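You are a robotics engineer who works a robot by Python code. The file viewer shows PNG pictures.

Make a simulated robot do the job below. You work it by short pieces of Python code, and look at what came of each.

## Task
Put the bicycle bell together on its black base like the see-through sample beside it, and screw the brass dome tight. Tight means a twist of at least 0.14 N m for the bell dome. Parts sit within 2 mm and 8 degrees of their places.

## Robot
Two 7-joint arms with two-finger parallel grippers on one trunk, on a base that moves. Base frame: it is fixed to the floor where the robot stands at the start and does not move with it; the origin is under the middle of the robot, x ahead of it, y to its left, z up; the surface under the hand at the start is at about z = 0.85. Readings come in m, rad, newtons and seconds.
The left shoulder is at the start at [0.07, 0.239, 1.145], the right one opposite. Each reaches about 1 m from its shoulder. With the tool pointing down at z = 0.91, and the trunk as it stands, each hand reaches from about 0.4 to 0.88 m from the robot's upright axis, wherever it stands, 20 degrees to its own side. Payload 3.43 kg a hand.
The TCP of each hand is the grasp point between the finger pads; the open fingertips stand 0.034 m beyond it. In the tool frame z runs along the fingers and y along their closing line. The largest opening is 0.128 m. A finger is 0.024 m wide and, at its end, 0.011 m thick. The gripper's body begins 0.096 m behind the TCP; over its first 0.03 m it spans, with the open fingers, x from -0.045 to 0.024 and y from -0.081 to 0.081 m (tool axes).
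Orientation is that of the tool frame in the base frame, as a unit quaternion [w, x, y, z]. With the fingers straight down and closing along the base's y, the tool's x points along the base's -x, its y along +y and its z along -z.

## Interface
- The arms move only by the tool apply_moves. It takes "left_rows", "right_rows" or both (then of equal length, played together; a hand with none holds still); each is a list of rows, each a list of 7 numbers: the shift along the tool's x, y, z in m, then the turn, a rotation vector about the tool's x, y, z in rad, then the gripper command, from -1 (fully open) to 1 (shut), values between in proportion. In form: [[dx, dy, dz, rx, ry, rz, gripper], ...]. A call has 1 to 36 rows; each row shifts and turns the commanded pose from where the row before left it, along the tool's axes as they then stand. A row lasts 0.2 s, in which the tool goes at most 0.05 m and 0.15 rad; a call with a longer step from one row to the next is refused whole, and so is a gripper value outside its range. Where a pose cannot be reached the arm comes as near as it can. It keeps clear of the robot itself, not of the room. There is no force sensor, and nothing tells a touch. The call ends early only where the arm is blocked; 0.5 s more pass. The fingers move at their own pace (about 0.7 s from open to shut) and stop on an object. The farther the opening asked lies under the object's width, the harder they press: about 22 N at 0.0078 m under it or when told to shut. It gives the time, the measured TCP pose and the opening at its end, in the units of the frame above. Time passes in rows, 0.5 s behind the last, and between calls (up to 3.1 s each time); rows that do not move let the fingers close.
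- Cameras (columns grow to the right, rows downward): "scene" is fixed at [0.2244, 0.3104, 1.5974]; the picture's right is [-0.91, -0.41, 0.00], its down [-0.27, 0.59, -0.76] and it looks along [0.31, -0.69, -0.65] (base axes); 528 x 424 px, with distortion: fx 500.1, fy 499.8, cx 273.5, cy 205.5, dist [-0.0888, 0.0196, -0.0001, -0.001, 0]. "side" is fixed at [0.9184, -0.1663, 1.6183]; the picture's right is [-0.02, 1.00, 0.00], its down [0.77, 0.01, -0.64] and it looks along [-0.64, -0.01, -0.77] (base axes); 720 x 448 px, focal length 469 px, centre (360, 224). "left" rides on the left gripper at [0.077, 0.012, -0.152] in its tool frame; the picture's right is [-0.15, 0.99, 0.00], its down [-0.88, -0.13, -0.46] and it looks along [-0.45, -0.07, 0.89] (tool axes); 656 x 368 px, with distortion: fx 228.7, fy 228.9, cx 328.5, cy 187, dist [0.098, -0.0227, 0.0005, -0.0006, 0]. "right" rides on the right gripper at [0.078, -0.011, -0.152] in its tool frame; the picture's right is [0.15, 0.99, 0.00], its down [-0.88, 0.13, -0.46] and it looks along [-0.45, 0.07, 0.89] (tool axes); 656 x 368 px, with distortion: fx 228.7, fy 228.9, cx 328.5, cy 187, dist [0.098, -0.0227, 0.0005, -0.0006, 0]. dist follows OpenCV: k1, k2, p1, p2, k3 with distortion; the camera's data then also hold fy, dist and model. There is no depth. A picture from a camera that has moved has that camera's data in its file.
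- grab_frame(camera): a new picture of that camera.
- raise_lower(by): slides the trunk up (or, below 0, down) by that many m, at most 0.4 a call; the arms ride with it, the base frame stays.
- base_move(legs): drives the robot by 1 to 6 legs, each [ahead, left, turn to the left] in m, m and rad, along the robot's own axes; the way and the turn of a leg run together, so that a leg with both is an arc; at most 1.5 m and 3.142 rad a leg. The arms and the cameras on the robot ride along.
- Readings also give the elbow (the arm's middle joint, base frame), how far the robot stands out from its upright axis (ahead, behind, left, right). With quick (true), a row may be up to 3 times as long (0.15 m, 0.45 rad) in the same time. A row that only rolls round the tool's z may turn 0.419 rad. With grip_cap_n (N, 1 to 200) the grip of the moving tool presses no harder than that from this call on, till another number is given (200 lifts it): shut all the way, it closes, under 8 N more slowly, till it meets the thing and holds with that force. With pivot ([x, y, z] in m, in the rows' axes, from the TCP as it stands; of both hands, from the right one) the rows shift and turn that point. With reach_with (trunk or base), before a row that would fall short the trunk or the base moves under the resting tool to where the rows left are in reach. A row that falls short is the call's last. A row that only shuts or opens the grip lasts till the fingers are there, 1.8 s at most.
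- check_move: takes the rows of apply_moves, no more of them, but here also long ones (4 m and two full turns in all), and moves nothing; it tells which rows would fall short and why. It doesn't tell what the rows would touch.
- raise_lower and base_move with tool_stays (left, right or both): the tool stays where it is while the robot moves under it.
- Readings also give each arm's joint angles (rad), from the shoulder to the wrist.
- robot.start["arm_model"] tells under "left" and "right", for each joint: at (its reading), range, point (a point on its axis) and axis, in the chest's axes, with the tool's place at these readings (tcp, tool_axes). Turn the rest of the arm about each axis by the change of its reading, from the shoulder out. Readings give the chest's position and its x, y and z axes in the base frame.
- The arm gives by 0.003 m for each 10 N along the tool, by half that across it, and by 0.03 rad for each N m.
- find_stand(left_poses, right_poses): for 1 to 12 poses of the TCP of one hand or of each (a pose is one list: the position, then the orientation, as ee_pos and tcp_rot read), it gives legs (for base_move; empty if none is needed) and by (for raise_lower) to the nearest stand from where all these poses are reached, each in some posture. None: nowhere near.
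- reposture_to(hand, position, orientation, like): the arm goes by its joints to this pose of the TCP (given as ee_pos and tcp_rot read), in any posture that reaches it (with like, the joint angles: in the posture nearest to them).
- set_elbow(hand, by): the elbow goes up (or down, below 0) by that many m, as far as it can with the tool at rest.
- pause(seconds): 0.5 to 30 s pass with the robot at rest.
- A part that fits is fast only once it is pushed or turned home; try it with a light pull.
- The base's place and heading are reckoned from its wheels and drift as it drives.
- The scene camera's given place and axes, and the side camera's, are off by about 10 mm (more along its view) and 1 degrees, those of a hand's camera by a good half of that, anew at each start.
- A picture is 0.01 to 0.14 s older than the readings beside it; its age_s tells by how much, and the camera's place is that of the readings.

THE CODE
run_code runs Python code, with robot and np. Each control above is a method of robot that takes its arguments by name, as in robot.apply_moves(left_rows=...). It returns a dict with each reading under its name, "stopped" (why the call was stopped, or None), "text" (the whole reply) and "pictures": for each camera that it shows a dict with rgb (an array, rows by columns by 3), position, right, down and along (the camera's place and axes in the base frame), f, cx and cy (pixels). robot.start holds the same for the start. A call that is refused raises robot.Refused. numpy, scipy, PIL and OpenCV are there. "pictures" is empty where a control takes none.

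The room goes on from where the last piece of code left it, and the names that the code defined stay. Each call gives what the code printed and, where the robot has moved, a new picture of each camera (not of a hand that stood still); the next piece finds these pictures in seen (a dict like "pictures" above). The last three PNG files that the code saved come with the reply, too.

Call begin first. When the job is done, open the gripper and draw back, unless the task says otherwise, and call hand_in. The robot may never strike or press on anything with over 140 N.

Request:
begin()

```text
The code runs in /workdir/runs/start0.
t: 0.0
left_ee_pos: [0.589, 0.0387, 1.2133]
left_tcp_rot: [0.0, 0.0, 1.0, 0.001]
left_width: 0.1283
left_joint angles: [1.939, 0.26, -1.283, 1.396, -1.26, 1.991, -1.887]
left_elbow: [0.4584, 0.3189, 1.3056]
right_ee_pos: [0.4653, -0.4266, 1.1901]
right_tcp_rot: [-0.001, 0.0, 1.0, 0.001]
right_width: 0.128
right_joint angles: [-0.195, 2.241, 0.468, 1.852, -0.888, 1.566, -2.634]
right_elbow: [0.1546, -0.5645, 1.4083]
trunk travel left (down, up): [-0.625, 0.315]
robot x, y, heading: [0.0007, -0.0046, 0.003]
stands out: [0.639, 0.299, 0.398, 0.656]
chest position: [0.0042, -0.0011, 1.1437]
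chest axes: [[1.0, 0.0, -0.0036], [0.0, 1.0, 0.0014], [0.0036, -0.0014, 1.0]]
at 0 s; pictures: scene, right, left, side
```

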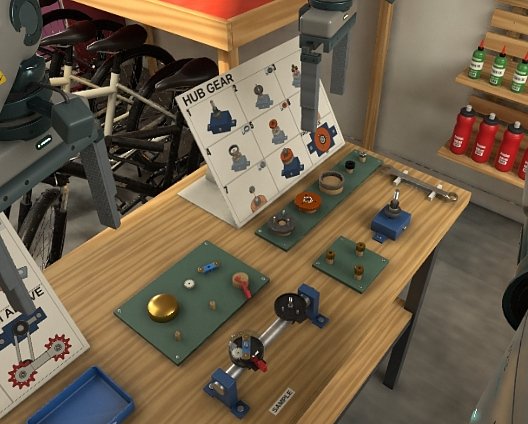

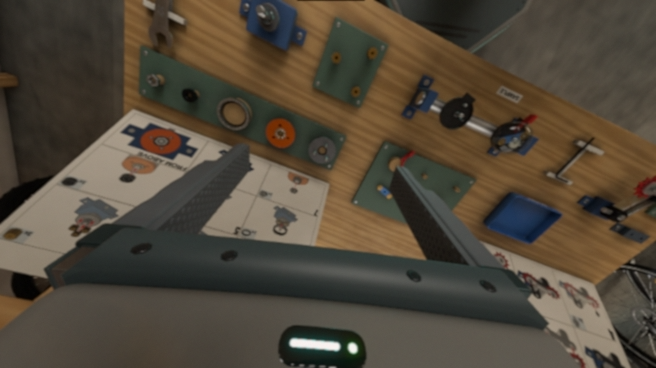

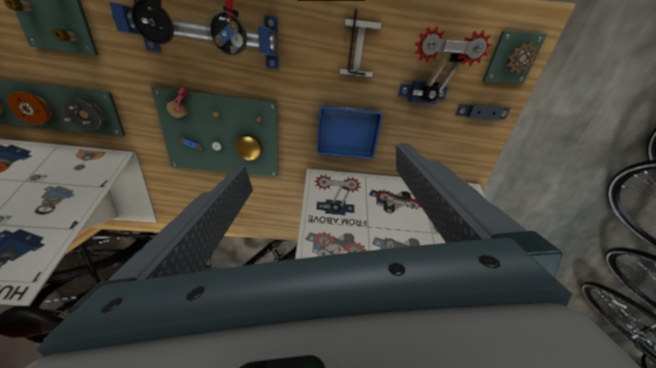

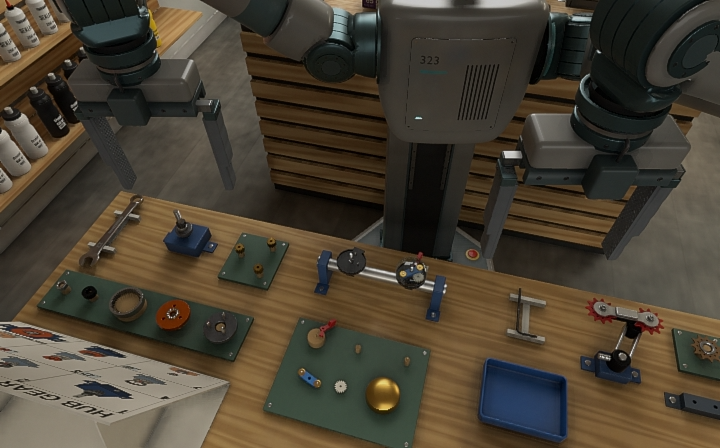

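```python
import numpy as np, cv2, os
from PIL import Image
print(robot.start.keys())
for k,v in robot.start.items():
    if k not in('pictures','text'): print(k,v)
P=robot.start['pictures']
for k,v in P.items():
    print(k,{a:(b if a!='rgb' else b.shape) for a,b in v.items()})
def crop(p,x0,y0,x1,y1,s,name):
    im=p['rgb'] if isinstance(p,dict) else p
    c=im[y0:y1,x0:x1]
    c=cv2.resize(c,None,fx=s,fy=s,interpolation=cv2.INTER_CUBIC)
    Image.fromarray(c).save(name)
crop(P['scene'],100,230,340,424,5,'a.png')
crop(P['side'],260,230,460,448,5,'b.png')
print(os.listdir('.'))
```

```text
dict_keys(['stopped', 'text', 't', 'left_ee_pos', 'left_tcp_rot', 'left_width', 'left_joint angles', 'left_elbow', 'right_ee_pos', 'right_tcp_rot', 'right_width', 'right_joint angles', 'right_elbow', 'trunk travel left (down, up)', 'robot x, y, heading', 'stands out', 'chest position', 'chest axes', 'pictures', 'arm_model'])
stopped None
t 0.0
left_ee_pos [0.589, 0.0387, 1.2133]
left_tcp_rot [0.0, 0.0, 1.0, 0.001]
left_width 0.1283
left_joint angles [1.939, 0.26, -1.283, 1.396, -1.26, 1.991, -1.887]
left_elbow [0.4584, 0.3189, 1.3056]
right_ee_pos [0.4653, -0.4266, 1.1901]
right_tcp_rot [-0.001, 0.0, 1.0, 0.001]
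right_width 0.128
right_joint angles [-0.195, 2.241, 0.468, 1.852, -0.888, 1.566, -2.634]
right_elbow [0.1546, -0.5645, 1.4083]
trunk travel left (down, up) [-0.625, 0.315]
robot x, y, heading [0.0007, -0.0046, 0.003]
stands out [0.639, 0.299, 0.398, 0.656]
chest position [0.0042, -0.0011, 1.1437]
chest axes [[1.0, 0.0, -0.0036], [0.0, 1.0, 0.0014], [0.0036, -0.0014, 1.0]]
arm_model {'left': {'at': [1.93941, 0.2604, -1.28247, 1.39574, -1.26048, 1.99125, -1.88722], 'range': [[-1.15192, 2.96706], [-0.40143, 2.56563], [-2.56563, 2.56563], [0.03491, 2.51327], [-2.86234, 2.86234], [-2.00713, 2.00713], [-3.00197, 3.00197]], 'point': [[0.0659, 0.1649, 0.0004], [0.0659, 0.241, 0.0003], [0.1816, 0.2742, 0.0454], [0.4556, 0.3213, 0.1623], [0.5141, 0.2415, 0.2159], [0.5785, 0.0431, 0.3101], [0.5789, 0.043, 0.2551]], 'axis': [[0.0, -1.0, 0.0014], [-0.3637, 0.0013, 0.9315], [-0.9001, -0.2579, -0.3511], [0.4169, -0.276, -0.866], [-0.2813, 0.8668, -0.4117], [0.9503, 0.3111, 0.0057], [-0.0066, 0.0018, 1.0]], 'slides': [False, False, False, False, False, False, False], 'tcp': [0.5801, 0.0427, 0.0741], 'tool_axes': [[-1.0, 0.0, -0.0066], [0.0001, 1.0, -0.0018], [0.0066, -0.0018, -1.0]]}, 'right': {'at': [-0.19635, 2.2403, 0.46705, 1.85145, -0.8875, 1.56539, -2.63457], 'range': [[-1.15192, 2.96706], [-0.40143, 2.56563], [-2.56563, 2.56563], [0.03491, 2.51327], [-2.86234, 2.86234], [-2.00713, 2.00713], [-3.00197, 3.00197]], 'point': [[0.0659, -0.1617, 0.0008], [0.0659, -0.2378, 0.0009], [0.0811, -0.3385, 0.0794], [0.1476, -0.5642, 0.2681], [0.254, -0.534, 0.2887], [0.4541, -0.4228, 0.2886], [0.4544, -0.4229, 0.2336]], 'axis': [[0.0, -1.0, 0.0014], [-0.9815, 0.0003, 0.1915], [0.1188, -0.7832, 0.6103], [-0.3079, 0.5552, 0.7726], [0.8741, 0.4857, -0.0007], [-0.4857, 0.8741, -0.0047], [0.0063,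 -0.0018, -1.0]], 'slides': [False, False, False, False, False, False, False], 'tcp': [0.4556, -0.4232, 0.0526], 'tool_axes': [[-1.0, -0.0001, -0.0063], [-0.0001, 1.0, -0.0018], [0.0063, -0.0018, -1.0]]}}
scene {'position': array([0.2244, 0.3104, 1.5974]), 'right': array([-0.9106, -0.4132,  0.    ]), 'down': array([-0.269 ,  0.5929, -0.759 ]), 'along': array([ 0.3136, -0.6912, -0.6511]), 'f': 500.1, 'cx': 273.5, 'cy': 205.5, 'fy': 499.8, 'dist': array([-0.0888,  0.0196, -0.0001, -0.001 ,  0.    ]), 'model': 'radial', 'age_s': 0.073, 'rgb': (424, 528, 3)}
right {'position': array([ 0.3868, -0.4377,  1.3443]), 'right': array([-1.451e-01,  9.894e-01,  7.000e-04]), 'down': array([0.8816, 0.1291, 0.4541]), 'along': array([ 0.4492,  0.0664, -0.891 ]), 'f': 228.7, 'cx': 328.5, 'cy': 187.0, 'fy': 228.9, 'dist': array([ 0.098 , -0.0227,  0.0005, -0.0006,  0.    ]), 'model': 'radial', 'age_s': 0.069, 'rgb': (368, 656, 3)}
left {'position': array([0.5115, 0.0493, 1.3673]), 'right': array([ 1.473e-01,  9.891e-01, -3.000e-04]), 'down': array([ 0.8813, -0.131 ,  0.4539]), 'along': array([ 0.449 , -0.0671, -0.891 ]), 'f': 228.7, 'cx': 328.5, 'cy': 187.0, 'fy': 228.9, 'dist': array([ 0.098 , -0.0227,  0.0005, -0.0006,  0.    ]), 'model': 'radial', 'age_s': 0.072, 'rgb': (368, 656, 3)}
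side {'position': array([ 0.9184, -0.1663,  1.6183]), 'right': array([-0.0184,  0.9998,  0.    ]), 'down': array([ 0.7677,  0.0141, -0.6407]), 'along': array([-0.6405, -0.0118, -0.7678]), 'f': 468.8, 'cx': 360.0, 'cy': 224.0, 'age_s': 0.094, 'rgb': (448, 720, 3)}
['now.json', '.link', '.new', 'a.png', '.mark', '.shown', 'printed.txt', 'pics', 'b.png']
at 0 s; pictures: a.png, b.png
```

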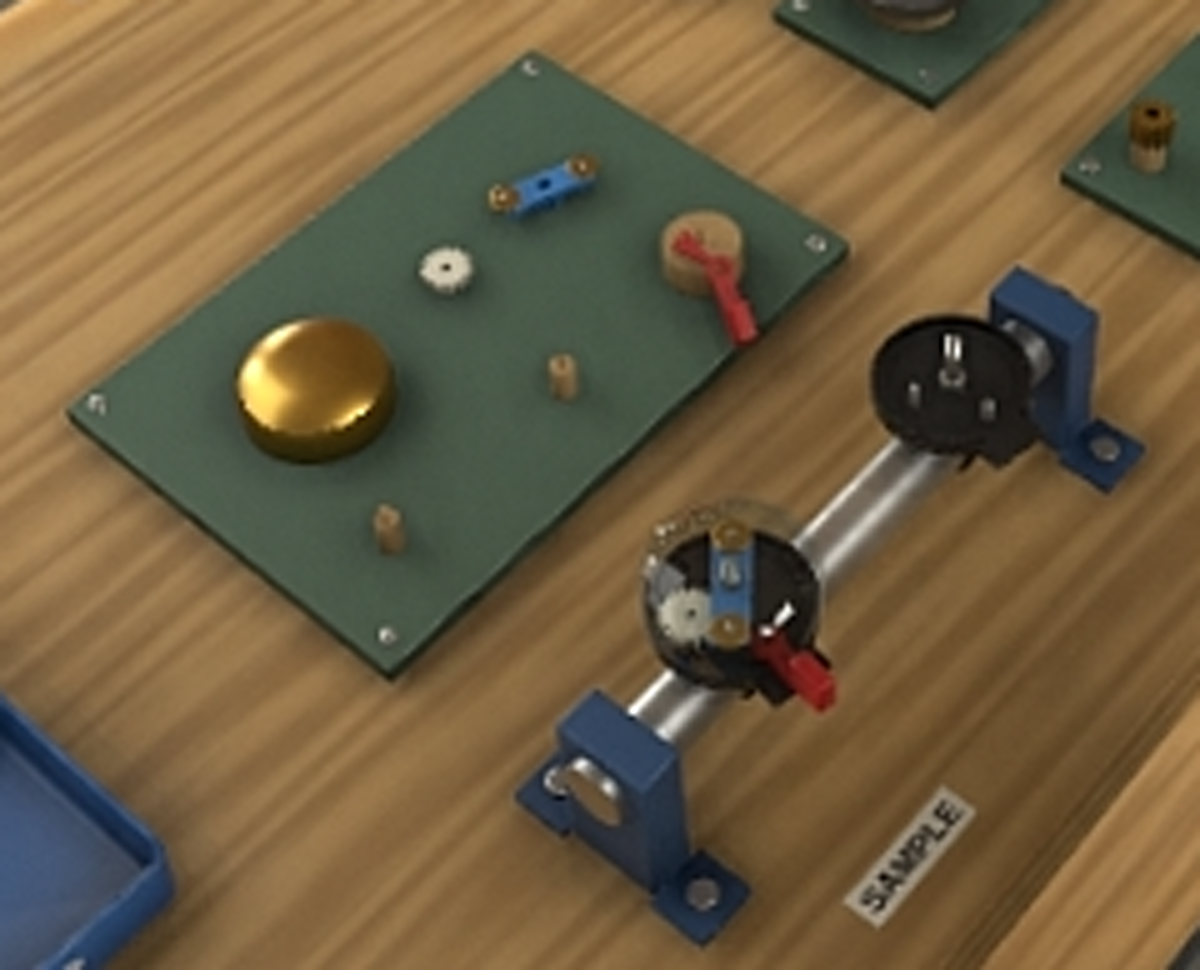

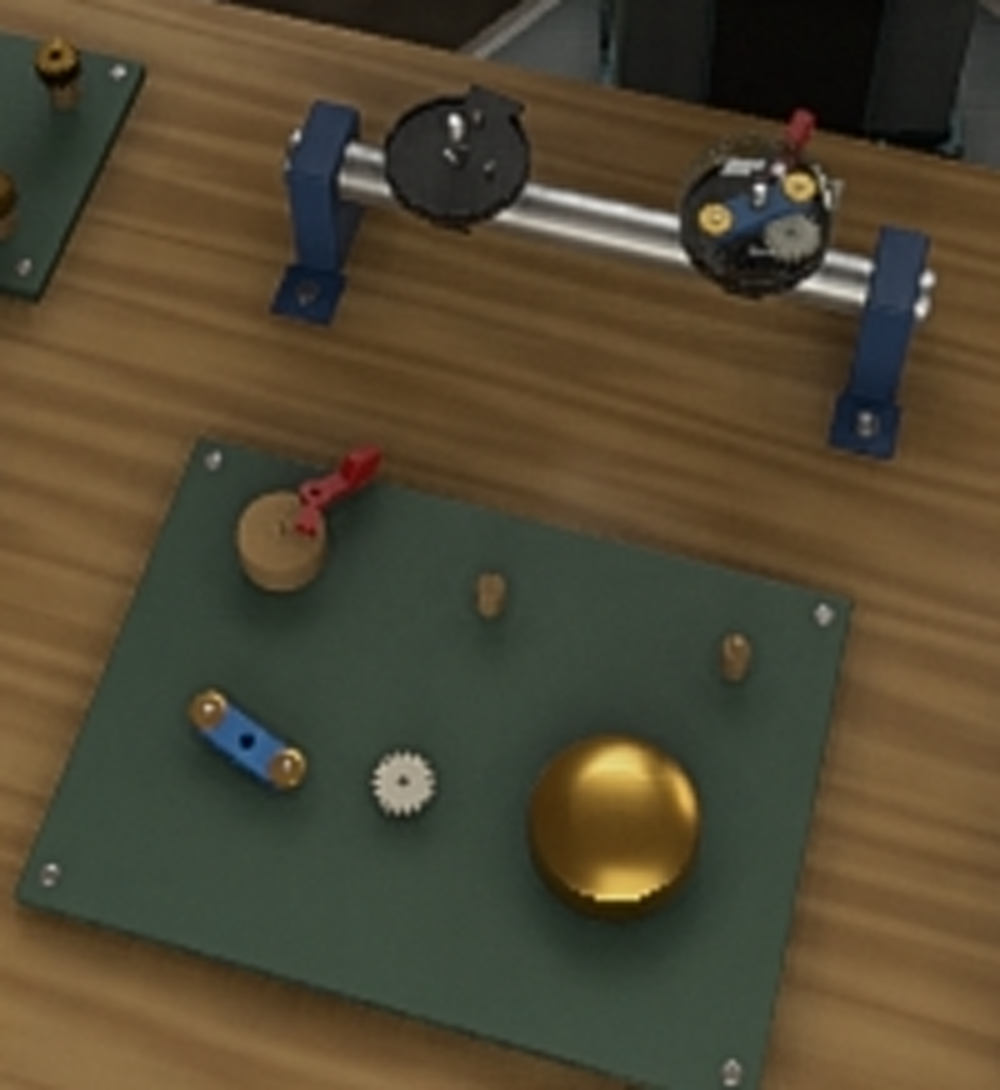

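```python
import time
from scipy.spatial.transform import Rotation as Rot
from scipy.optimize import least_squares
def q2R(q): return Rot.from_quat([q[1],q[2],q[3],q[0]]).as_matrix()
def R2q(R):
    x,y,z,w=Rot.from_matrix(R).as_quat(); return [w,x,y,z]
def KD(p):
    K=np.array([[p['f'],0,p['cx']],[0,p.get('fy',p['f']),p['cy']],[0,0,1.]])
    return K,np.array(p.get('dist',np.zeros(5)),float)
def camR(p): return np.array([p['right'],p['down'],p['along']]).T
def ray(p,u,v):
    K,D=KD(p)
    n=cv2.undistortPointsIter(np.array([[[u,v]]],float),K,D,None,None,(3,100,1e-10))[0,0]
    d=camR(p)@np.array([n[0],n[1],1]); return np.array(p['position']),d/np.linalg.norm(d)
def onz(p,u,v,z):
    o,d=ray(p,u,v); return o+d*(z-o[2])/d[2]
def proj(p,X):
    K,D=KD(p); X=np.atleast_2d(X)
    Xc=(X-p['position'])@camR(p)
    return cv2.projectPoints(Xc.astype(float),np.zeros(3),np.zeros(3),K,D)[0][:,0]
def tri(obs):
    A=np.zeros((3,3));b=np.zeros(3)
    for p,u,v in obs:
        o,d=ray(p,u,v);M=np.eye(3)-np.outer(d,d);A+=M;b+=M@o
    X=np.linalg.solve(A,b); return X,[np.round(proj(p,X)[0]-[u,v],1) for p,u,v in obs]
sc=lambda x,y:(P['scene'],100+x/5-.4,230+y/5-.4)
sd=lambda x,y:(P['side'],260+x/5-.4,230+y/5-.4)
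for n,a,b in [('gear',(446,267),(403,780)),('rotor',(545,185),(247,741)),('dome',(315,370),(615,812)),('post',(953,340),(456,122)),('spost',(731,570),(760,190)),('scr1',(530,67),(49,875)),('scr2',(816,243),(213,459)),('scr3',(387,635),(823,613)),('scr4',(96,403),(731,1071)),('lever',(738,315),(362,462))]:
    print(n,tri([sc(*a),sd(*b)]))
print(open('now.json').read()[:500]); print(os.listdir('pics'))
```

```text
gear (array([ 0.63255603, -0.20100099,  0.85846991]), [array([ 1.7, -1.1]), array([1.8, 1.6])])
rotor (array([ 0.61982236, -0.25393288,  0.85795163]), [array([ 1.3, -0.9]), array([1.4, 1.3])])
dome (array([ 0.64509381, -0.13196377,  0.8675468 ]), [array([ 1.9, -1.1]), array([2. , 1.6])])
post (array([ 0.41943729, -0.1908436 ,  0.93356688]), [array([ 0.8, -0.6]), array([0.7, 0.7])])
spost (array([ 0.44655967, -0.08126196,  0.93139351]), [array([ 1.7, -1.2]), array([1.4, 1.1])])
scr1 (array([ 0.66263532, -0.31448645,  0.85181052]), [array([ 1.2, -0.8]), array([1.4, 1.3])])
scr2 (array([ 0.51188803, -0.2770066 ,  0.84992017]), [array([ 1. , -0.8]), array([1. , 0.9])])
scr3 (array([ 0.56832219, -0.05738062,  0.84964163]), [array([ 2.5, -1.4]), array([2.3, 1.7])])
scr4 (array([ 0.71895403, -0.09526098,  0.85147595]), [array([ 2.9, -1.4]), array([3.1, 2.4])])
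lever (array([ 0.51851475, -0.22213097,  0.86261421]), [array([ 0.9, -0.6]), array([0.9, 0.8])])
{"scene": "pics/001_scene", "right": "pics/001_right", "left": "pics/001_left", "side": "pics/001_side"}
['001_scene.png', '001_right.png', '000_scene.png', '000_left.json', '001_right.json', '000_left.png', '000_scene.json', '001_side.png', '001_side.json', '000_right.png', '001_left.png', '001_left.json', '000_side.json', '001_scene.json', '000_right.json', '000_side.png']
at 0 s; pictures: none, as the robot has not moved
```

```python
print('board top',tri([(P['scene'],175,96),(P['side'],103,424)]))
print('board bot',tri([(P['scene'],238,228),(P['side'],228,380)]))
print('left board bot',onz(P['scene'],89,347,0.85),onz(P['left'],307,170,0.85))
print('table edge',onz(P['side'],122,192,0.85),onz(P['side'],720,306,0.85))
np.set_printoptions(precision=4,suppress=True,linewidth=160)
S={'r':robot.start}
GR={'left':-1.,'right':-1.}
def upd(r):
    S['r']=r
    if r.get('stopped'): print('STOPPED:',r['stopped'])
    return r
def pose(h,r=None):
    r=r or S['r']; return np.array(r[h+'_ee_pos']),q2R(r[h+'_tcp_rot'])
CMD={h:pose(h) for h in('left','right')}
R0=np.diag([-1.,1,-1])
def Rz(a): return Rot.from_euler('z',a,degrees=True).as_matrix()
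def Ry(a): return Rot.from_euler('y',a,degrees=True).as_matrix()
def Rx(a): return Rot.from_euler('x',a,degrees=True).as_matrix()
def down(yaw=0,pitch=0): return Rz(yaw)@Ry(pitch)@R0
def mkrows(p0,Ra,p1,Rb,g,step=0.03,astep=0.12,nmin=1):
    rv=Rot.from_matrix(Ra.T@Rb).as_rotvec()
    n=int(max(nmin,np.ceil(np.linalg.norm(p1-p0)/step),np.ceil(np.linalg.norm(rv)/astep)))
    rows=[];R=Ra.copy();dR=Rot.from_rotvec(rv/n).as_matrix()
    for i in range(n):
        rows.append([*map(float,R.T@(p1-p0)/n),*map(float,rv/n),float(g)]);R=R@dR
    return rows
def chk(h,p,R):
    rows=mkrows(*CMD[h],np.array(p,float),R,GR[h],0.05,0.15)
    return robot.check_move(**{h+'_rows':rows})['text']
print(chk('right',[0.45,-0.14,1.02],down(0)))
print(chk('right',[0.42,-0.19,0.96],down(0)))
print(chk('right',[0.42,-0.19,0.96],down(90)))
print(chk('right',[0.42,-0.19,0.96],down(-90)))
```

```text
board top (array([ 0.77465447, -0.42978759,  1.11695329]), [array([ 1.2, -1.1]), array([2.4, 2.3])])
board bot (array([ 0.62330489, -0.38891565,  0.8483789 ]), [array([ 1.6, -1.3]), array([2. , 1.9])])
left board bot [ 0.72095111 -0.00319776  0.85      ] [ 0.71839407 -0.03474638  0.85      ]
table edge [ 0.19307925 -0.7184281   0.85      ] [0.46403274 0.49596127 0.85      ]
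every row is in reach
every row is in reach
right hand would fall short: row 10, 11 (row 10: joint 1, 7 at its end (1 is at the shoulder); short by 0.029 m and 0.157 rad; another posture of the arm reaches the last pose; with reach_with the robot looks for a place from which the rows are in reach)
every row is in reach
at 0 s; pictures: scene, side
```

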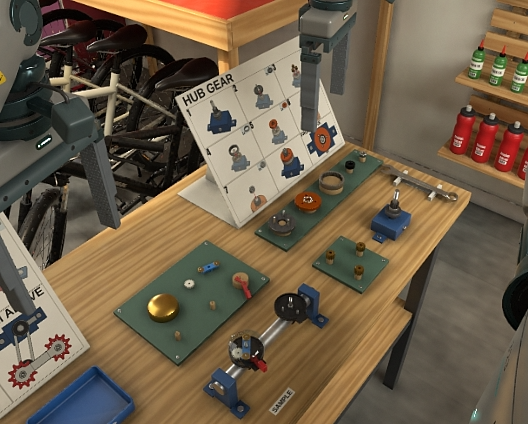

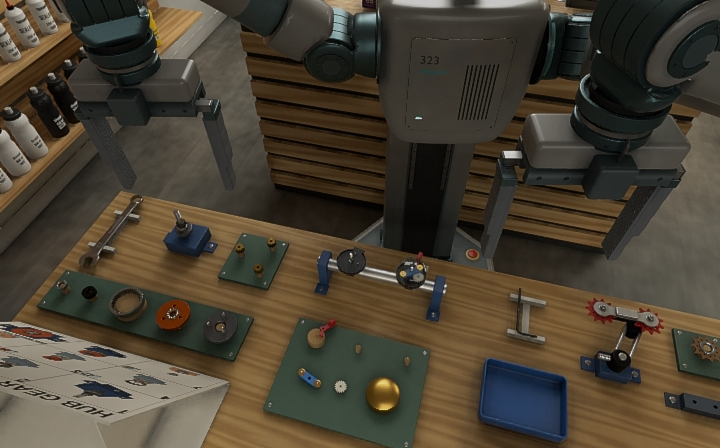

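```python
def go(h,p=None,R=None,g=None,step=0.03,astep=0.12,nmin=1,hold=0,verbose=True,**kw):
    p0,Ra=CMD[h]
    p=p0.copy() if p is None else np.array(p,float); R=Ra if R is None else R
    if g is not None: GR[h]=g
    rows=mkrows(p0,Ra,p,R,GR[h],step,astep,nmin)+[[0,0,0,0,0,0,float(GR[h])]]*hold
    for i in range(0,len(rows),36):
        r=upd(robot.apply_moves(**{h+'_rows':rows[i:i+36]},**kw))
        if r.get('stopped'): break
    pm,Rm=pose(h)
    CMD[h]=(p,R)
    if r.get('stopped'):
        CMD[h]=(pm,Rm); print(r['text'])
    if verbose: print(h,'at',pm,'err mm',np.round((pm-p)*1e3,2),'rot err deg',np.round(np.degrees(Rot.from_matrix(Rm@R.T).as_rotvec()),2),'w',r[h+'_width'])
    return r
r=go('left',[0.52,0.22,1.2],down(0))
r=go('right',[0.47,-0.14,1.19],down(0))
r=go('right',[0.47,-0.14,1.03],down(0))
print(r['text']); print(r['pictures'].keys())
```

```text
left at [0.5179 0.222  1.2011] err mm [-2.1  2.   1.1] rot err deg [0.11 0.11 0.  ] w 0.1283
right at [ 0.4674 -0.1381  1.1932] err mm [-2.6  1.9  3.2] rot err deg [0.   0.11 0.  ] w 0.128
right at [ 0.4685 -0.1383  1.0316] err mm [-1.5  1.7  1.6] rot err deg [0.   0.11 0.  ] w 0.128
t: 8.1
left_ee_pos: [0.5181, 0.2228, 1.2027]
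left_tcp_rot: [-0.001, 0.0, 1.0, 0.0]
left_width: 0.1283
left_joint angles: [2.175, 0.73, -1.595, 1.796, -1.038, 1.827, -2.011]
left_elbow: [0.3515, 0.5014, 1.3376]
right_ee_pos: [0.4685, -0.1383, 1.0316]
right_tcp_rot: [-0.001, 0.0, 1.0, 0.0]
right_width: 0.128
right_joint angles: [-0.937, 2.546, 1.155, 2.162, -1.147, 1.274, -1.749]
right_elbow: [0.3789, -0.4549, 1.3556]
right joints allow a turn about the tool's z of: [4.712, -1.222]
trunk travel left (down, up): [-0.625, 0.315]
robot x, y, heading: [0.0007, -0.0046, 0.003]
stands out: [0.571, 0.299, 0.573, 0.534]
chest position: [0.0037, 0.0005, 1.144]
chest axes: [[1.0, 0.0, -0.0038], [0.0, 1.0, -0.0003], [0.0038, 0.0003, 1.0]]
dict_keys([])
at 8 s; pictures: scene, right, left, side
```

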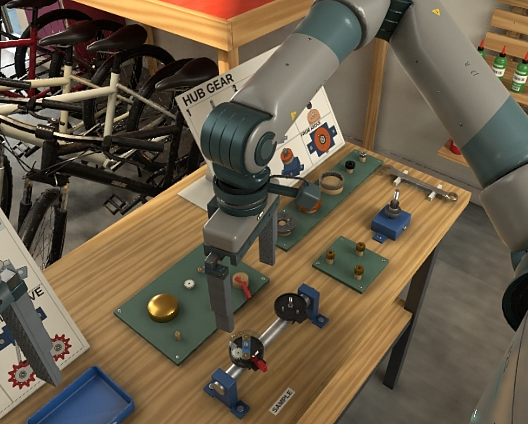

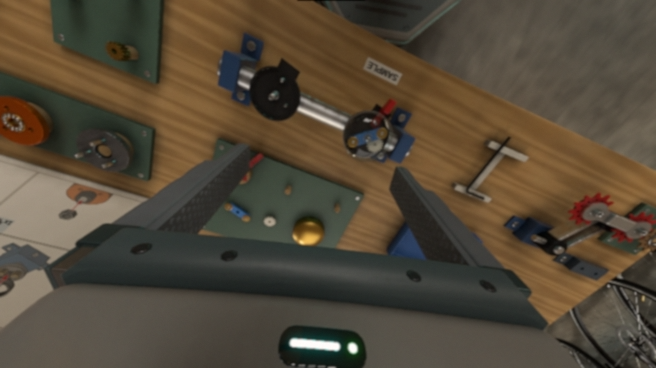

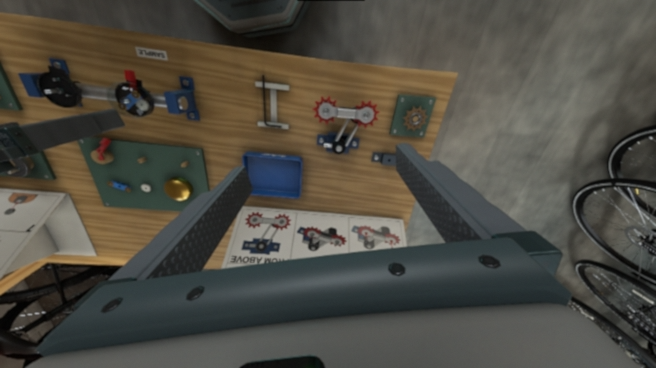

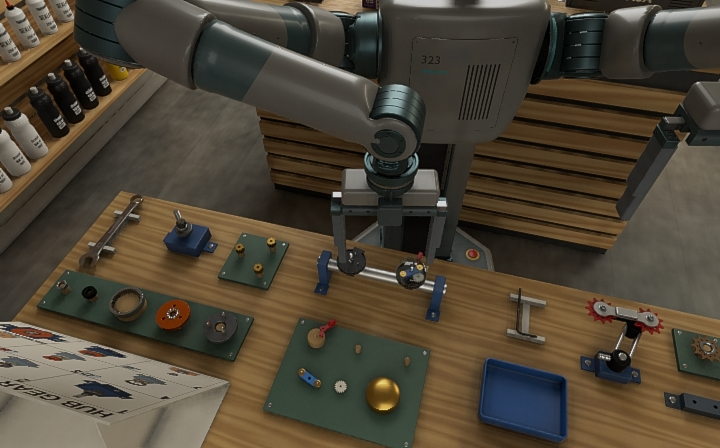

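```python
V={}
def snap(name,cam='right'):
    r=robot.grab_frame(camera=cam); p=r['pictures'][cam]
    if cam+'_ee_pos' in r: S['r']=r
    p['tcp']=pose(cam) if cam in('left','right') else None
    p['cam']=cam
    V[name]=p; return p
def zoom(p,X,half=50,s=8,name=None,gam=1.0):
    u,v=proj(p,X)[0] if len(X)==3 else X
    u=int(round(u));v=int(round(v))
    im=np.pad(p['rgb'],((200,200),(200,200),(0,0)))
    c=im[v-half+200:v+half+200,u-half+200:u+half+200]
    c=cv2.resize(c,None,fx=s,fy=s,interpolation=cv2.INTER_CUBIC)
    if gam!=1: c=(255*(c/255.)**gam).astype(np.uint8)
    c=c.copy()
    for k in range((u-half)//10*10+10,u+half,10):
        x=int((k-(u-half)+.5)*s); cv2.line(c,(x,0),(x,8),(255,255,0),1); cv2.putText(c,str(k),(x-12,20),0,0.4,(255,255,0),1)
    for k in range((v-half)//10*10+10,v+half,10):
        y=int((k-(v-half)+.5)*s); cv2.line(c,(0,y),(8,y),(255,255,0),1); cv2.putText(c,str(k),(10,y+4),0,0.4,(255,255,0),1)
    if name: Image.fromarray(c).save(name)
    return c
p=snap('h0')
print(robot.grab_frame(camera='right').keys())
SAM=np.array([0.4466,-0.081,0.925]); BAS=np.array([0.4194,-0.191,0.925])
go('right',[0.4466,-0.10,1.03],down(-104))
go('right',[0.4466-0.005,-0.10,0.99],down(-104))
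p=snap('s1'); zoom(p,SAM,50,10,'a.png',0.7)
print(S['r']['text'])
```

```text
dict_keys(['stopped', 'text', 'taken', 'pictures'])
right at [ 0.4493 -0.1121  1.0333] err mm [  2.7 -12.1   3.3] rot err deg [ 0.21 -0.27 25.77] w 0.128
right at [ 0.4461 -0.1141  0.992 ] err mm [  4.5 -14.1   2. ] rot err deg [ 0.21 -0.27 25.86] w 0.128
t: 12.1
left_ee_pos: [0.5179, 0.223, 1.2028]
left_tcp_rot: [-0.001, 0.0, 1.0, 0.0]
left_width: 0.1283
left_joint angles: [2.178, 0.73, -1.595, 1.792, -1.037, 1.831, -2.012]
left_elbow: [0.3521, 0.4984, 1.3402]
right_ee_pos: [0.4461, -0.1141, 0.992]
right_tcp_rot: [0.0, 0.63, 0.776, 0.003]
right_width: 0.128
right_joint angles: [-1.155, 2.56, 1.349, 2.239, -1.292, 1.368, -0.185]
right_elbow: [0.4153, -0.4488, 1.29]
right joints allow a turn about the tool's z of: [3.142, 0.0]
trunk travel left (down, up): [-0.625, 0.315]
robot x, y, heading: [0.0007, -0.0046, 0.003]
stands out: [0.57, 0.299, 0.573, 0.522]
chest position: [0.0052, 0.0008, 1.1443]
chest axes: [[1.0, 0.0, -0.0038], [0.0, 1.0, -0.0004], [0.0038, 0.0004, 1.0]]
at 12 s; pictures: scene, right, side, a.png
```

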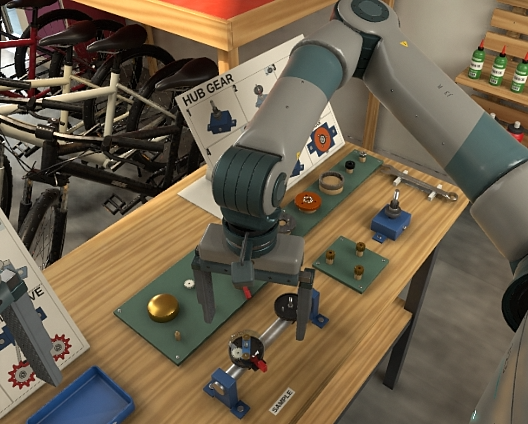

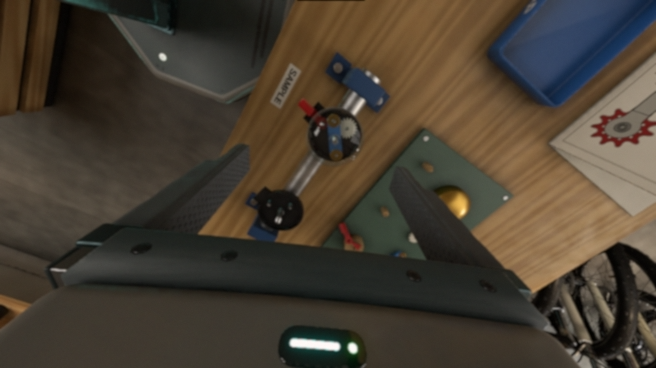

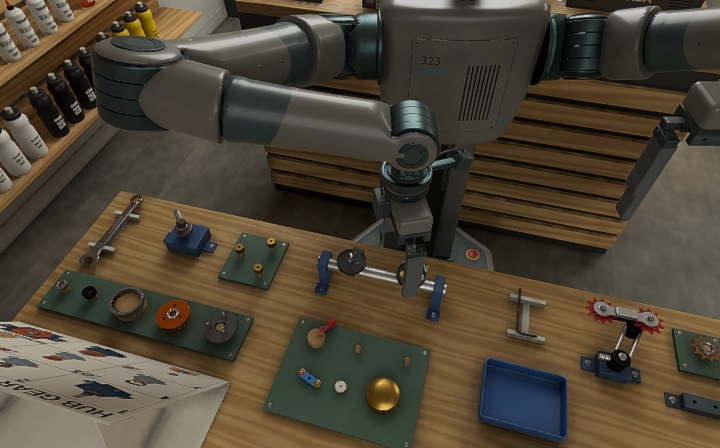

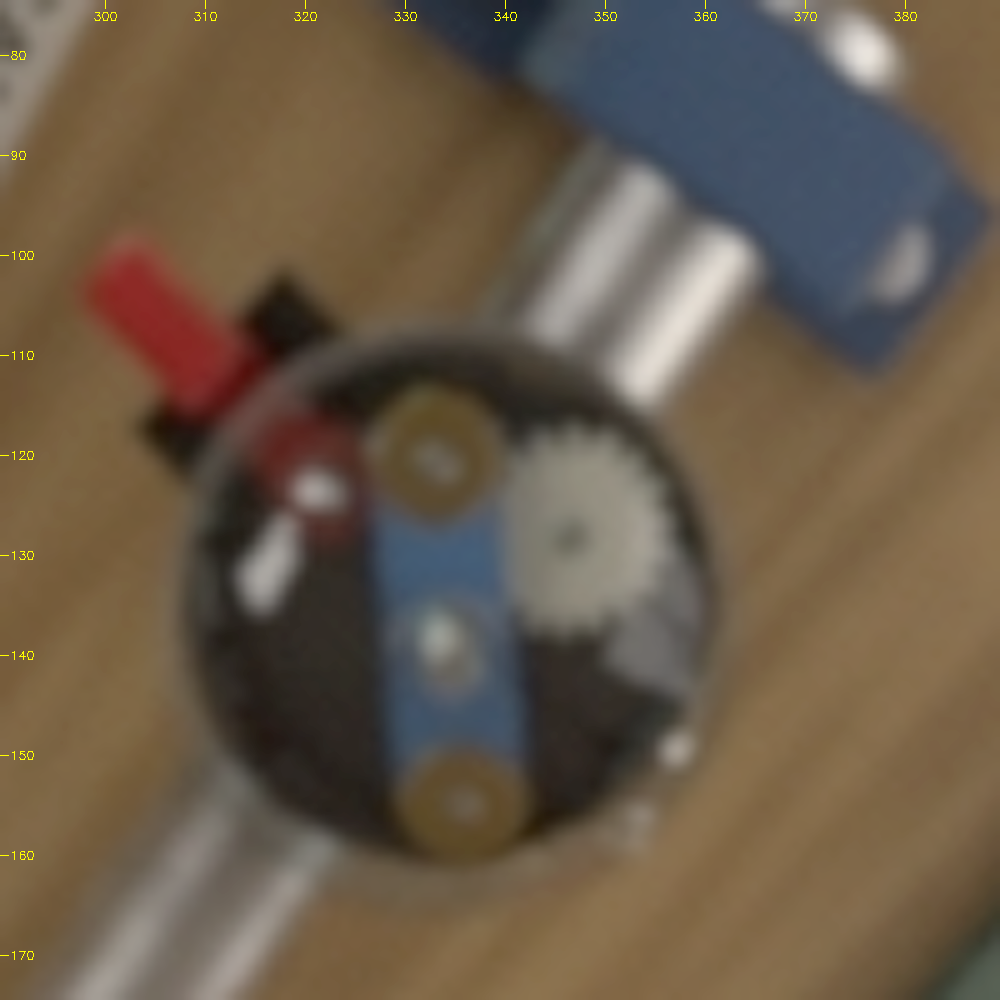

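```python
AM=robot.start['arm_model']
def fk(h,q,full=False):
    m=AM[h]; R=np.eye(3); t=np.zeros(3); pts=[]
    for i in range(7):
        a=np.array(m['axis'][i]);a=a/np.linalg.norm(a); c=np.array(m['point'][i])
        pts.append(R@c+t)
        Ri=Rot.from_rotvec(a*(q[i]-m['at'][i])).as_matrix()
        t=R@(c-Ri@c)+t; R=R@Ri
    p=R@np.array(m['tcp'])+t; Rt=R@np.array(m['tool_axes']).T
    return (p,Rt,pts) if full else (p,Rt)
r=S['r']; C=np.array(r['chest position']); CA=np.array(r['chest axes']).T
p,Rt=fk('right',r['right_joint angles']); print(C+CA@p, r['right_ee_pos']); print(CA@Rt, pose('right')[1])
def iks(h,p,R,C,n=40,seed=0):
    rg=np.array(AM[h]['range']); rs=np.random.RandomState(seed); out=[]
    for k in range(n):
        q0=rg[:,0]+(rg[:,1]-rg[:,0])*rs.uniform(.1,.9,7)
        def f(q):
            a,b=fk(h,q); return np.r_[(a+C-p)*10,Rot.from_matrix(b@R.T).as_rotvec(),0.003*((q-rg.mean(1))/(rg[:,1]-rg[:,0])*2)**3]
        s=least_squares(f,q0,bounds=(rg[:,0],rg[:,1]),max_nfev=60)
        if np.linalg.norm(s.fun[:6])<5e-3:
            out.append((np.min(np.minimum(s.x-rg[:,0],rg[:,1]-s.x)[:6]),s.x,fk(h,s.x,True)[2][3]+C))
    out.sort(key=lambda a:-a[0]); return out
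for dz in (0,0.15,0.28):
    print('dz',dz)
    o=iks('right',np.array([0.42,-0.19,0.96]),down(-90),C+[0,0,dz],20)
    for a in o[:6]: print(round(a[0],2),np.round(a[1],2),a[2])
```

```text
[ 0.4435 -0.1127  0.9965] [0.4461, -0.1141, 0.992]
[[-0.204   0.979   0.0046]
 [ 0.979   0.204   0.0026]
 [ 0.0016  0.005  -1.    ]] [[-0.2055  0.9787  0.0038]
 [ 0.9787  0.2055  0.0047]
 [ 0.0038  0.0047 -1.    ]]
dz 0
0.13 [ 1.49  0.79 -1.3   2.38 -1.45  1.76  0.02] [ 0.3935 -0.5206  1.1304]
0.13 [ 1.55  0.8  -1.38  2.38 -1.44  1.7   0.01] [ 0.3914 -0.5234  1.1477]
0.13 [ 1.65  0.81 -1.5   2.38 -1.43  1.62  0.  ] [ 0.3878 -0.5259  1.1748]
0.13 [ 1.68  0.81 -1.53  2.38 -1.43  1.6  -0.  ] [ 0.3869 -0.5261  1.1814]
0.13 [ 1.68  0.81 -1.53  2.38 -1.43  1.6  -0.  ] [ 0.3868 -0.5261  1.1815]
0.13 [ 1.72  0.81 -1.58  2.38 -1.43  1.57 -0.01] [ 0.3853 -0.5263  1.1924]
dz 0.15
0.17 [ 1.01  0.78 -1.23  2.35 -1.89  1.79 -0.1 ] [ 0.3549 -0.5156  1.1326]
0.17 [ 1.05  0.78 -1.27  2.35 -1.89  1.76 -0.09] [ 0.3578 -0.5178  1.1418]
0.17 [ 1.12  0.8  -1.36  2.35 -1.87  1.7  -0.07] [ 0.364  -0.5216  1.1616]
0.17 [ 1.13  0.8  -1.37  2.35 -1.87  1.69 -0.07] [ 0.365  -0.5221  1.1651]
0.17 [ 1.24  0.81 -1.5   2.35 -1.85  1.6  -0.05] [ 0.3736 -0.5249  1.1939]
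0.17 [ 1.29  0.81 -1.57  2.35 -1.85  1.56 -0.03] [ 0.378  -0.5252  1.2092]
dz 0.28
0.33 [ 0.95  0.78 -1.52  2.18 -2.15  1.5  -0.17] [ 0.3382 -0.5155  1.2363]
0.33 [ 1.    0.78 -1.59  2.18 -2.14  1.46 -0.14] [ 0.3471 -0.5157  1.2498]
0.33 [ 1.33  0.72 -2.01  2.18 -2.09  1.2   0.02] [ 0.3988 -0.4988  1.3319]
0.33 [ 0.82  0.77 -1.36  2.18  0.96 -1.6   2.91] [ 0.3176 -0.5121  1.2058]
0.32 [ 0.69  0.74 -1.2   2.18  0.92 -1.69  2.84] [ 0.2966 -0.5042  1.1754]
0.29 [ 1.52  0.63 -2.27  2.18  1.06 -1.02 -3.  ] [ 0.4304 -0.4693  1.3863]
at 12 s; pictures: none, as the robot has not moved
```

```python
for uv in [(280,193),(385,205),(500,228),(625,250)]: print(uv,onz(P['side'],*uv,0.0))
CMD['right']=pose('right')
def go(h,p=None,R=None,g=None,step=0.03,astep=0.12,nmin=1,hold=0,verbose=True,**kw):
    p0,Ra=CMD[h]
    p=p0.copy() if p is None else np.array(p,float); R=Ra if R is None else R
    if g is not None: GR[h]=g
    rows=mkrows(p0,Ra,p,R,GR[h],step,astep,nmin)+[[0,0,0,0,0,0,float(GR[h])]]*hold
    bad=False
    for i in range(0,len(rows),36):
        r=upd(robot.apply_moves(**{h+'_rows':rows[i:i+36]},**kw))
        if r.get('stopped') or 'short' in r['text'] or 'blocked' in r['text']: bad=True;break
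    pm,Rm=pose(h)
    CMD[h]=(p,R)
    e=(pm-p)*1e3; er=np.degrees(Rot.from_matrix(Rm@R.T).as_rotvec())
    if verbose or bad: print(h,'at',pm,'err mm',np.round(e,2),'rot err deg',np.round(er,2),'w',r[h+'_width'])
    if bad or np.linalg.norm(e)>10 or np.linalg.norm(er)>4:
        CMD[h]=(pm,Rm); print(r['text']); raise RuntimeError('move fell short')
    return r
r=go('right',CMD['right'][0]+[0,-0.05,0.13])
for dx,dz in ((0.1,0.1),(0.1,0.2),(0.15,0.1)):
  for tgt in ([0.42,-0.19,0.96],[0.65,-0.13,0.89]):
    o=iks('right',np.array(tgt),down(-90),C+[-dx,0,dz],10)
    print(dx,dz,tgt,[ (round(a[0],2),np.round(a[1],2),a[2]) for a in o[:1]])
```

```text
(280, 193) [-0.6167 -0.5753  0.    ]
(385, 205) [-0.5489 -0.077   0.    ]
(500, 228) [-0.4198  0.4341 -0.    ]
(625, 250) [-0.3071  0.95   -0.    ]
right at [ 0.4448 -0.1618  1.1231] err mm [-1.3  2.3  1.1] rot err deg [0. 0. 0.] w 0.128
0.1 0.1 [0.42, -0.19, 0.96] [(np.float64(0.44), array([ 1.53,  0.75, -1.67,  2.07, -1.65,  1.48, -0.25]), array([ 0.3056, -0.5062,  1.2307]))]
0.1 0.1 [0.65, -0.13, 0.89] [(np.float64(0.64), array([ 1.46,  0.3 , -1.71,  1.04, -1.58,  1.37, -0.82]), array([ 0.3872, -0.3314,  1.1942]))]
0.1 0.2 [0.42, -0.19, 0.96] [(np.float64(0.52), array([ 1.34,  0.73, -1.7 ,  2.  , -1.84,  1.39, -0.27]), array([ 0.3019, -0.4992,  1.2649]))]
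0.1 0.2 [0.65, -0.13, 0.89] [(np.float64(0.64), array([ 1.22,  0.23, -1.49,  0.88, -1.83,  1.36, -0.91]), array([ 0.3714, -0.3047,  1.2046]))]
0.15 0.1 [0.42, -0.19, 0.96] [(np.float64(0.61), array([ 1.61,  0.7 , -1.77,  1.9 , -1.59,  1.4 , -0.37]), array([ 0.2702, -0.4873,  1.2551]))]
0.15 0.1 [0.65, -0.13, 0.89] [(np.float64(0.54), array([ 1.42,  0.14, -1.64,  0.65, -1.59,  1.4 , -1.06]), array([ 0.3452, -0.2651,  1.1822]))]
at 14 s; pictures: scene, right, side
```

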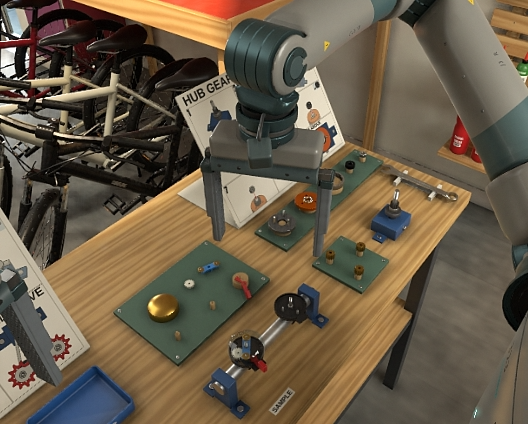

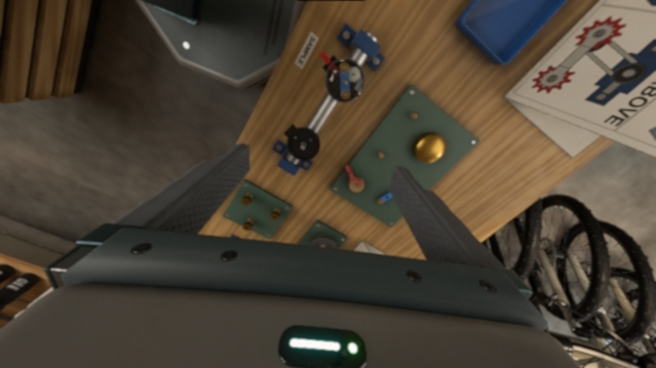

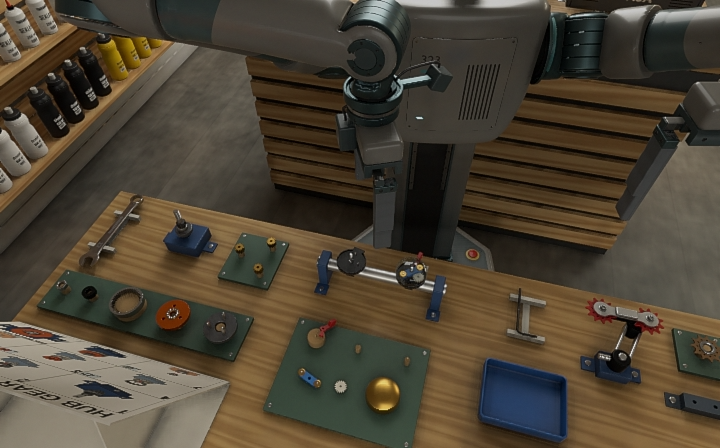

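```python
r=upd(robot.base_move(legs=[[-0.06,0,0]]))
r=upd(robot.raise_lower(by=0.16))
print(r['text'])
C=np.array(r['chest position'])
tg=np.array([0.45,-0.22,1.2])
o=iks('right',tg,down(-70),C,14)
for a in o[:6]: print(round(a[0],2),np.round(a[1],2),a[2])
```

```text
t: 18.2
left_ee_pos: [0.4604, 0.2235, 1.3608]
left_tcp_rot: [0.0, 0.0, 1.0, -0.002]
left_width: 0.1283
left_joint angles: [2.175, 0.731, -1.595, 1.796, -1.038, 1.824, -2.012]
left_elbow: [0.2928, 0.5, 1.4996]
right_ee_pos: [0.3867, -0.1625, 1.2835]
right_tcp_rot: [-0.001, 0.63, 0.776, 0.002]
right_width: 0.128
right_joint angles: [-0.853, 2.457, 1.326, 2.128, -0.99, 1.485, -0.426]
right_elbow: [0.2828, -0.4838, 1.5301]
trunk travel left (down, up): [-0.786, 0.154]
robot x, y, heading: [-0.0592, -0.0052, -0.004]
stands out: [0.571, 0.299, 0.574, 0.561]
chest position: [-0.0541, 0.0003, 1.3046]
chest axes: [[1.0, 0.0001, -0.0039], [-0.0001, 1.0, -0.0002], [0.0039, 0.0002, 1.0]]
0.45 [ 1.98  0.81 -1.74  2.06 -1.26  1.56 -0.7 ] [ 0.3055 -0.5256  1.4295]
0.43 [ 1.97  0.81 -1.72  2.06 -1.26  1.57 -0.69] [ 0.3068 -0.5261  1.4252]
0.38 [ 1.9   0.82 -1.63  2.06  1.86 -1.63  2.46] [ 0.3118 -0.5274  1.4083]
0.29 [ 1.79  0.82 -1.48  2.06 -1.32  1.72 -0.65] [ 0.3206 -0.5271  1.379 ]
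0.26 [ 1.75  0.81 -1.43  2.06 -1.33  1.75 -0.64] [ 0.3237 -0.5263  1.3684]
0.25 [ 1.74  0.81 -1.42  2.06  1.81 -1.76  2.5 ] [ 0.3242 -0.5261  1.3663]
at 18 s; pictures: scene, right, left, side
```

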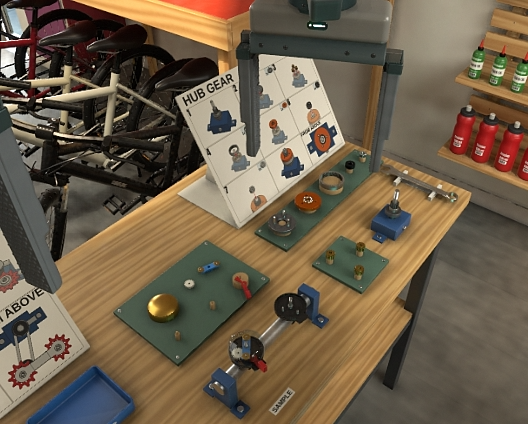

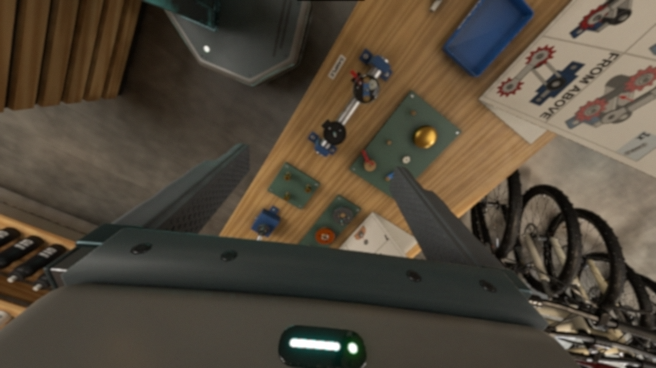

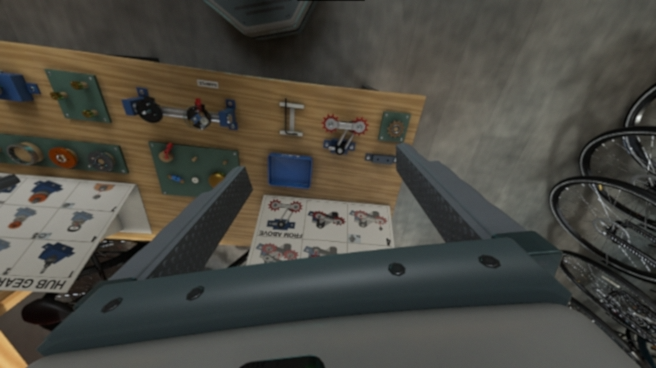

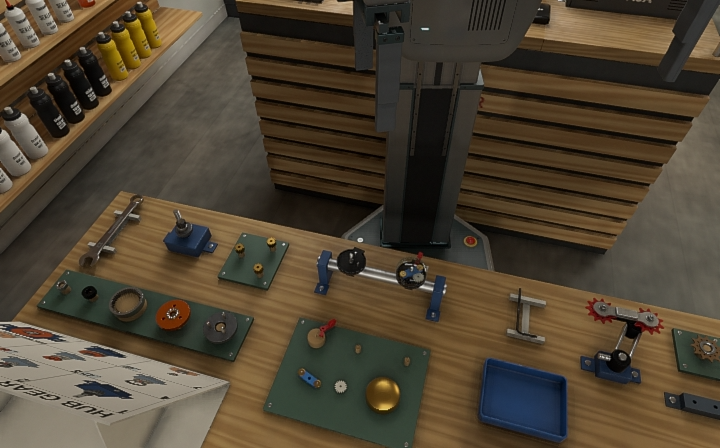

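```python
tg=np.array([0.43,-0.24,1.25])
r=upd(robot.reposture_to(hand='right',position=list(map(float,tg)),orientation=list(map(float,R2q(down(-70)))),like=[2.05,0.82,-1.8,2.08,-1.2,1.58,-0.7]))
print(r['text'])
CMD['right']=(tg,down(-70)); CMD['left']=pose('left')
go('right',[0.4466,-0.10,1.1],down(-104))
go('right',[0.4466,-0.10,1.0],down(-104))
print(S['r']['text'])
```

```text
t: 26.6
left_ee_pos: [0.46, 0.2231, 1.3613]
left_tcp_rot: [0.0, 0.0, 1.0, -0.002]
left_width: 0.1283
left_joint angles: [2.162, 0.733, -1.581, 1.799, -1.045, 1.831, -2.007]
left_elbow: [0.2922, 0.5022, 1.4939]
right_ee_pos: [0.4313, -0.241, 1.2498]
right_tcp_rot: [-0.003, 0.575, 0.818, 0.0]
right_width: 0.128
right_joint angles: [2.068, 0.86, -1.682, 2.07, -1.159, 1.648, -0.707]
right_elbow: [0.2825, -0.5422, 1.4484]
trunk travel left (down, up): [-0.786, 0.154]
robot x, y, heading: [-0.0592, -0.0052, -0.004]
stands out: [0.571, 0.299, 0.573, 0.616]
chest position: [-0.0541, -0.0001, 1.306]
chest axes: [[1.0, 0.0001, -0.0037], [-0.0001, 1.0, 0.0001], [0.0037, -0.0001, 1.0]]
right at [ 0.4467 -0.1008  1.1003] err mm [ 0.1 -0.8  0.3] rot err deg [0.   0.   0.19] w 0.128
right at [ 0.4475 -0.0994  1.    ] err mm [0.9 0.6 0. ] rot err deg [0.   0.   0.35] w 0.128
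t: 30.0
left_ee_pos: [0.4597, 0.223, 1.3622]
left_tcp_rot: [0.0, 0.0, 1.0, -0.002]
left_width: 0.1283
left_joint angles: [2.166, 0.735, -1.581, 1.799, -1.042, 1.833, -2.005]
left_elbow: [0.2922, 0.5022, 1.4939]
right_ee_pos: [0.4475, -0.0994, 1.0]
right_tcp_rot: [0.0, 0.786, 0.618, 0.0]
right_width: 0.128
right_joint angles: [1.709, 0.496, -1.941, 2.056, -1.609, 1.244, 0.213]
right_elbow: [0.4001, -0.4171, 1.3471]
right joints allow a turn about the tool's z of: [2.793, -3.142]
trunk travel left (down, up): [-0.786, 0.154]
robot x, y, heading: [-0.0591, -0.0052, -0.004]
stands out: [0.588, 0.299, 0.574, 0.493]
chest position: [-0.0532, -0.0002, 1.3047]
chest axes: [[1.0, 0.0, -0.0042], [0.0, 1.0, -0.0004], [0.0042, 0.0004, 1.0]]
at 30 s; pictures: scene, right, side
```

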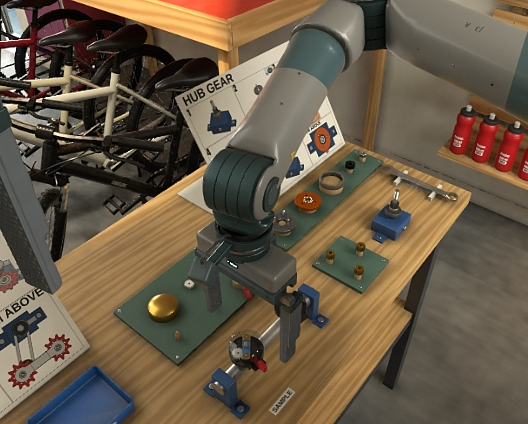

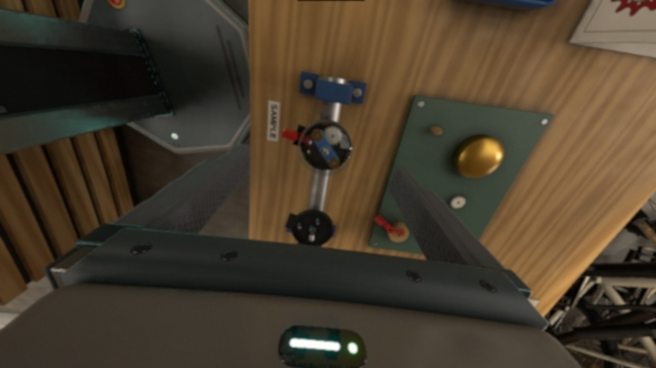

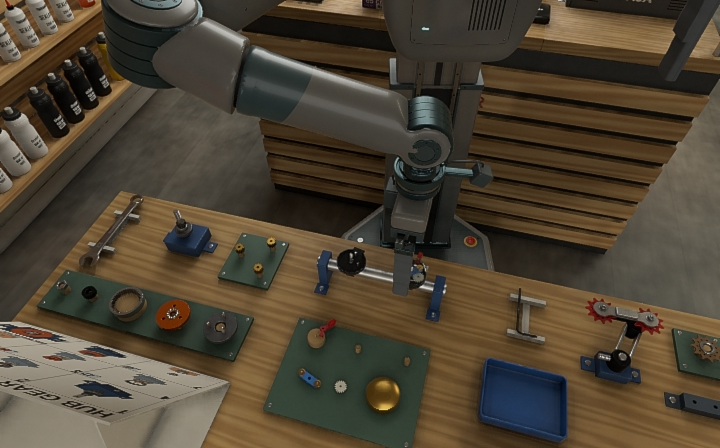

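```python
bd=np.array([np.sin(np.radians(14)),np.cos(np.radians(14)),0]); bn=np.array([bd[1],-bd[0],0])
def at(X,a=0,n=0,z=None):
    Y=X+a*bd+n*bn
    if z is not None: Y[2]=z
    return Y
snap('s2')
go('right',at(SAM,-0.02,0,0.95)); snap('s3')
go('right',at(SAM,-0.02,0,0.91)); snap('s4')
go('right',at(SAM,-0.065,0,0.91)); snap('s5')
go('right',at(BAS,-0.0,0,0.91)); snap('b1')
go('right',at(BAS,-0.065,0,0.91)); snap('b2')
Image.fromarray(np.hstack([zoom(V['s4'],SAM,60,7,gam=.7),zoom(V['s5'],SAM,60,7,gam=.7)])).save('a.png')
Image.fromarray(np.hstack([zoom(V['b1'],BAS,60,7,gam=.5),zoom(V['b2'],BAS,60,7,gam=.5)])).save('b.png')
```

```text
right at [ 0.4404 -0.0999  0.9511] err mm [-1.36  0.51  1.1 ] rot err deg [0.   0.   0.35] w 0.128
right at [ 0.4426 -0.1005  0.9108] err mm [ 0.84 -0.09  0.8 ] rot err deg [0.   0.   0.19] w 0.128
right at [ 0.4325 -0.1441  0.9097] err mm [ 1.62 -0.03 -0.3 ] rot err deg [ 0.23 -0.11  0.35] w 0.128
right at [ 0.4199 -0.1911  0.9097] err mm [ 0.5 -0.1 -0.3] rot err deg [ 0.23 -0.11  0.19] w 0.128
right at [ 0.404  -0.2544  0.9102] err mm [ 0.32 -0.33  0.2 ] rot err deg [ 0.23 -0.11  0.35] w 0.128
at 35 s; pictures: scene, right, side, a.png, b.png
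```

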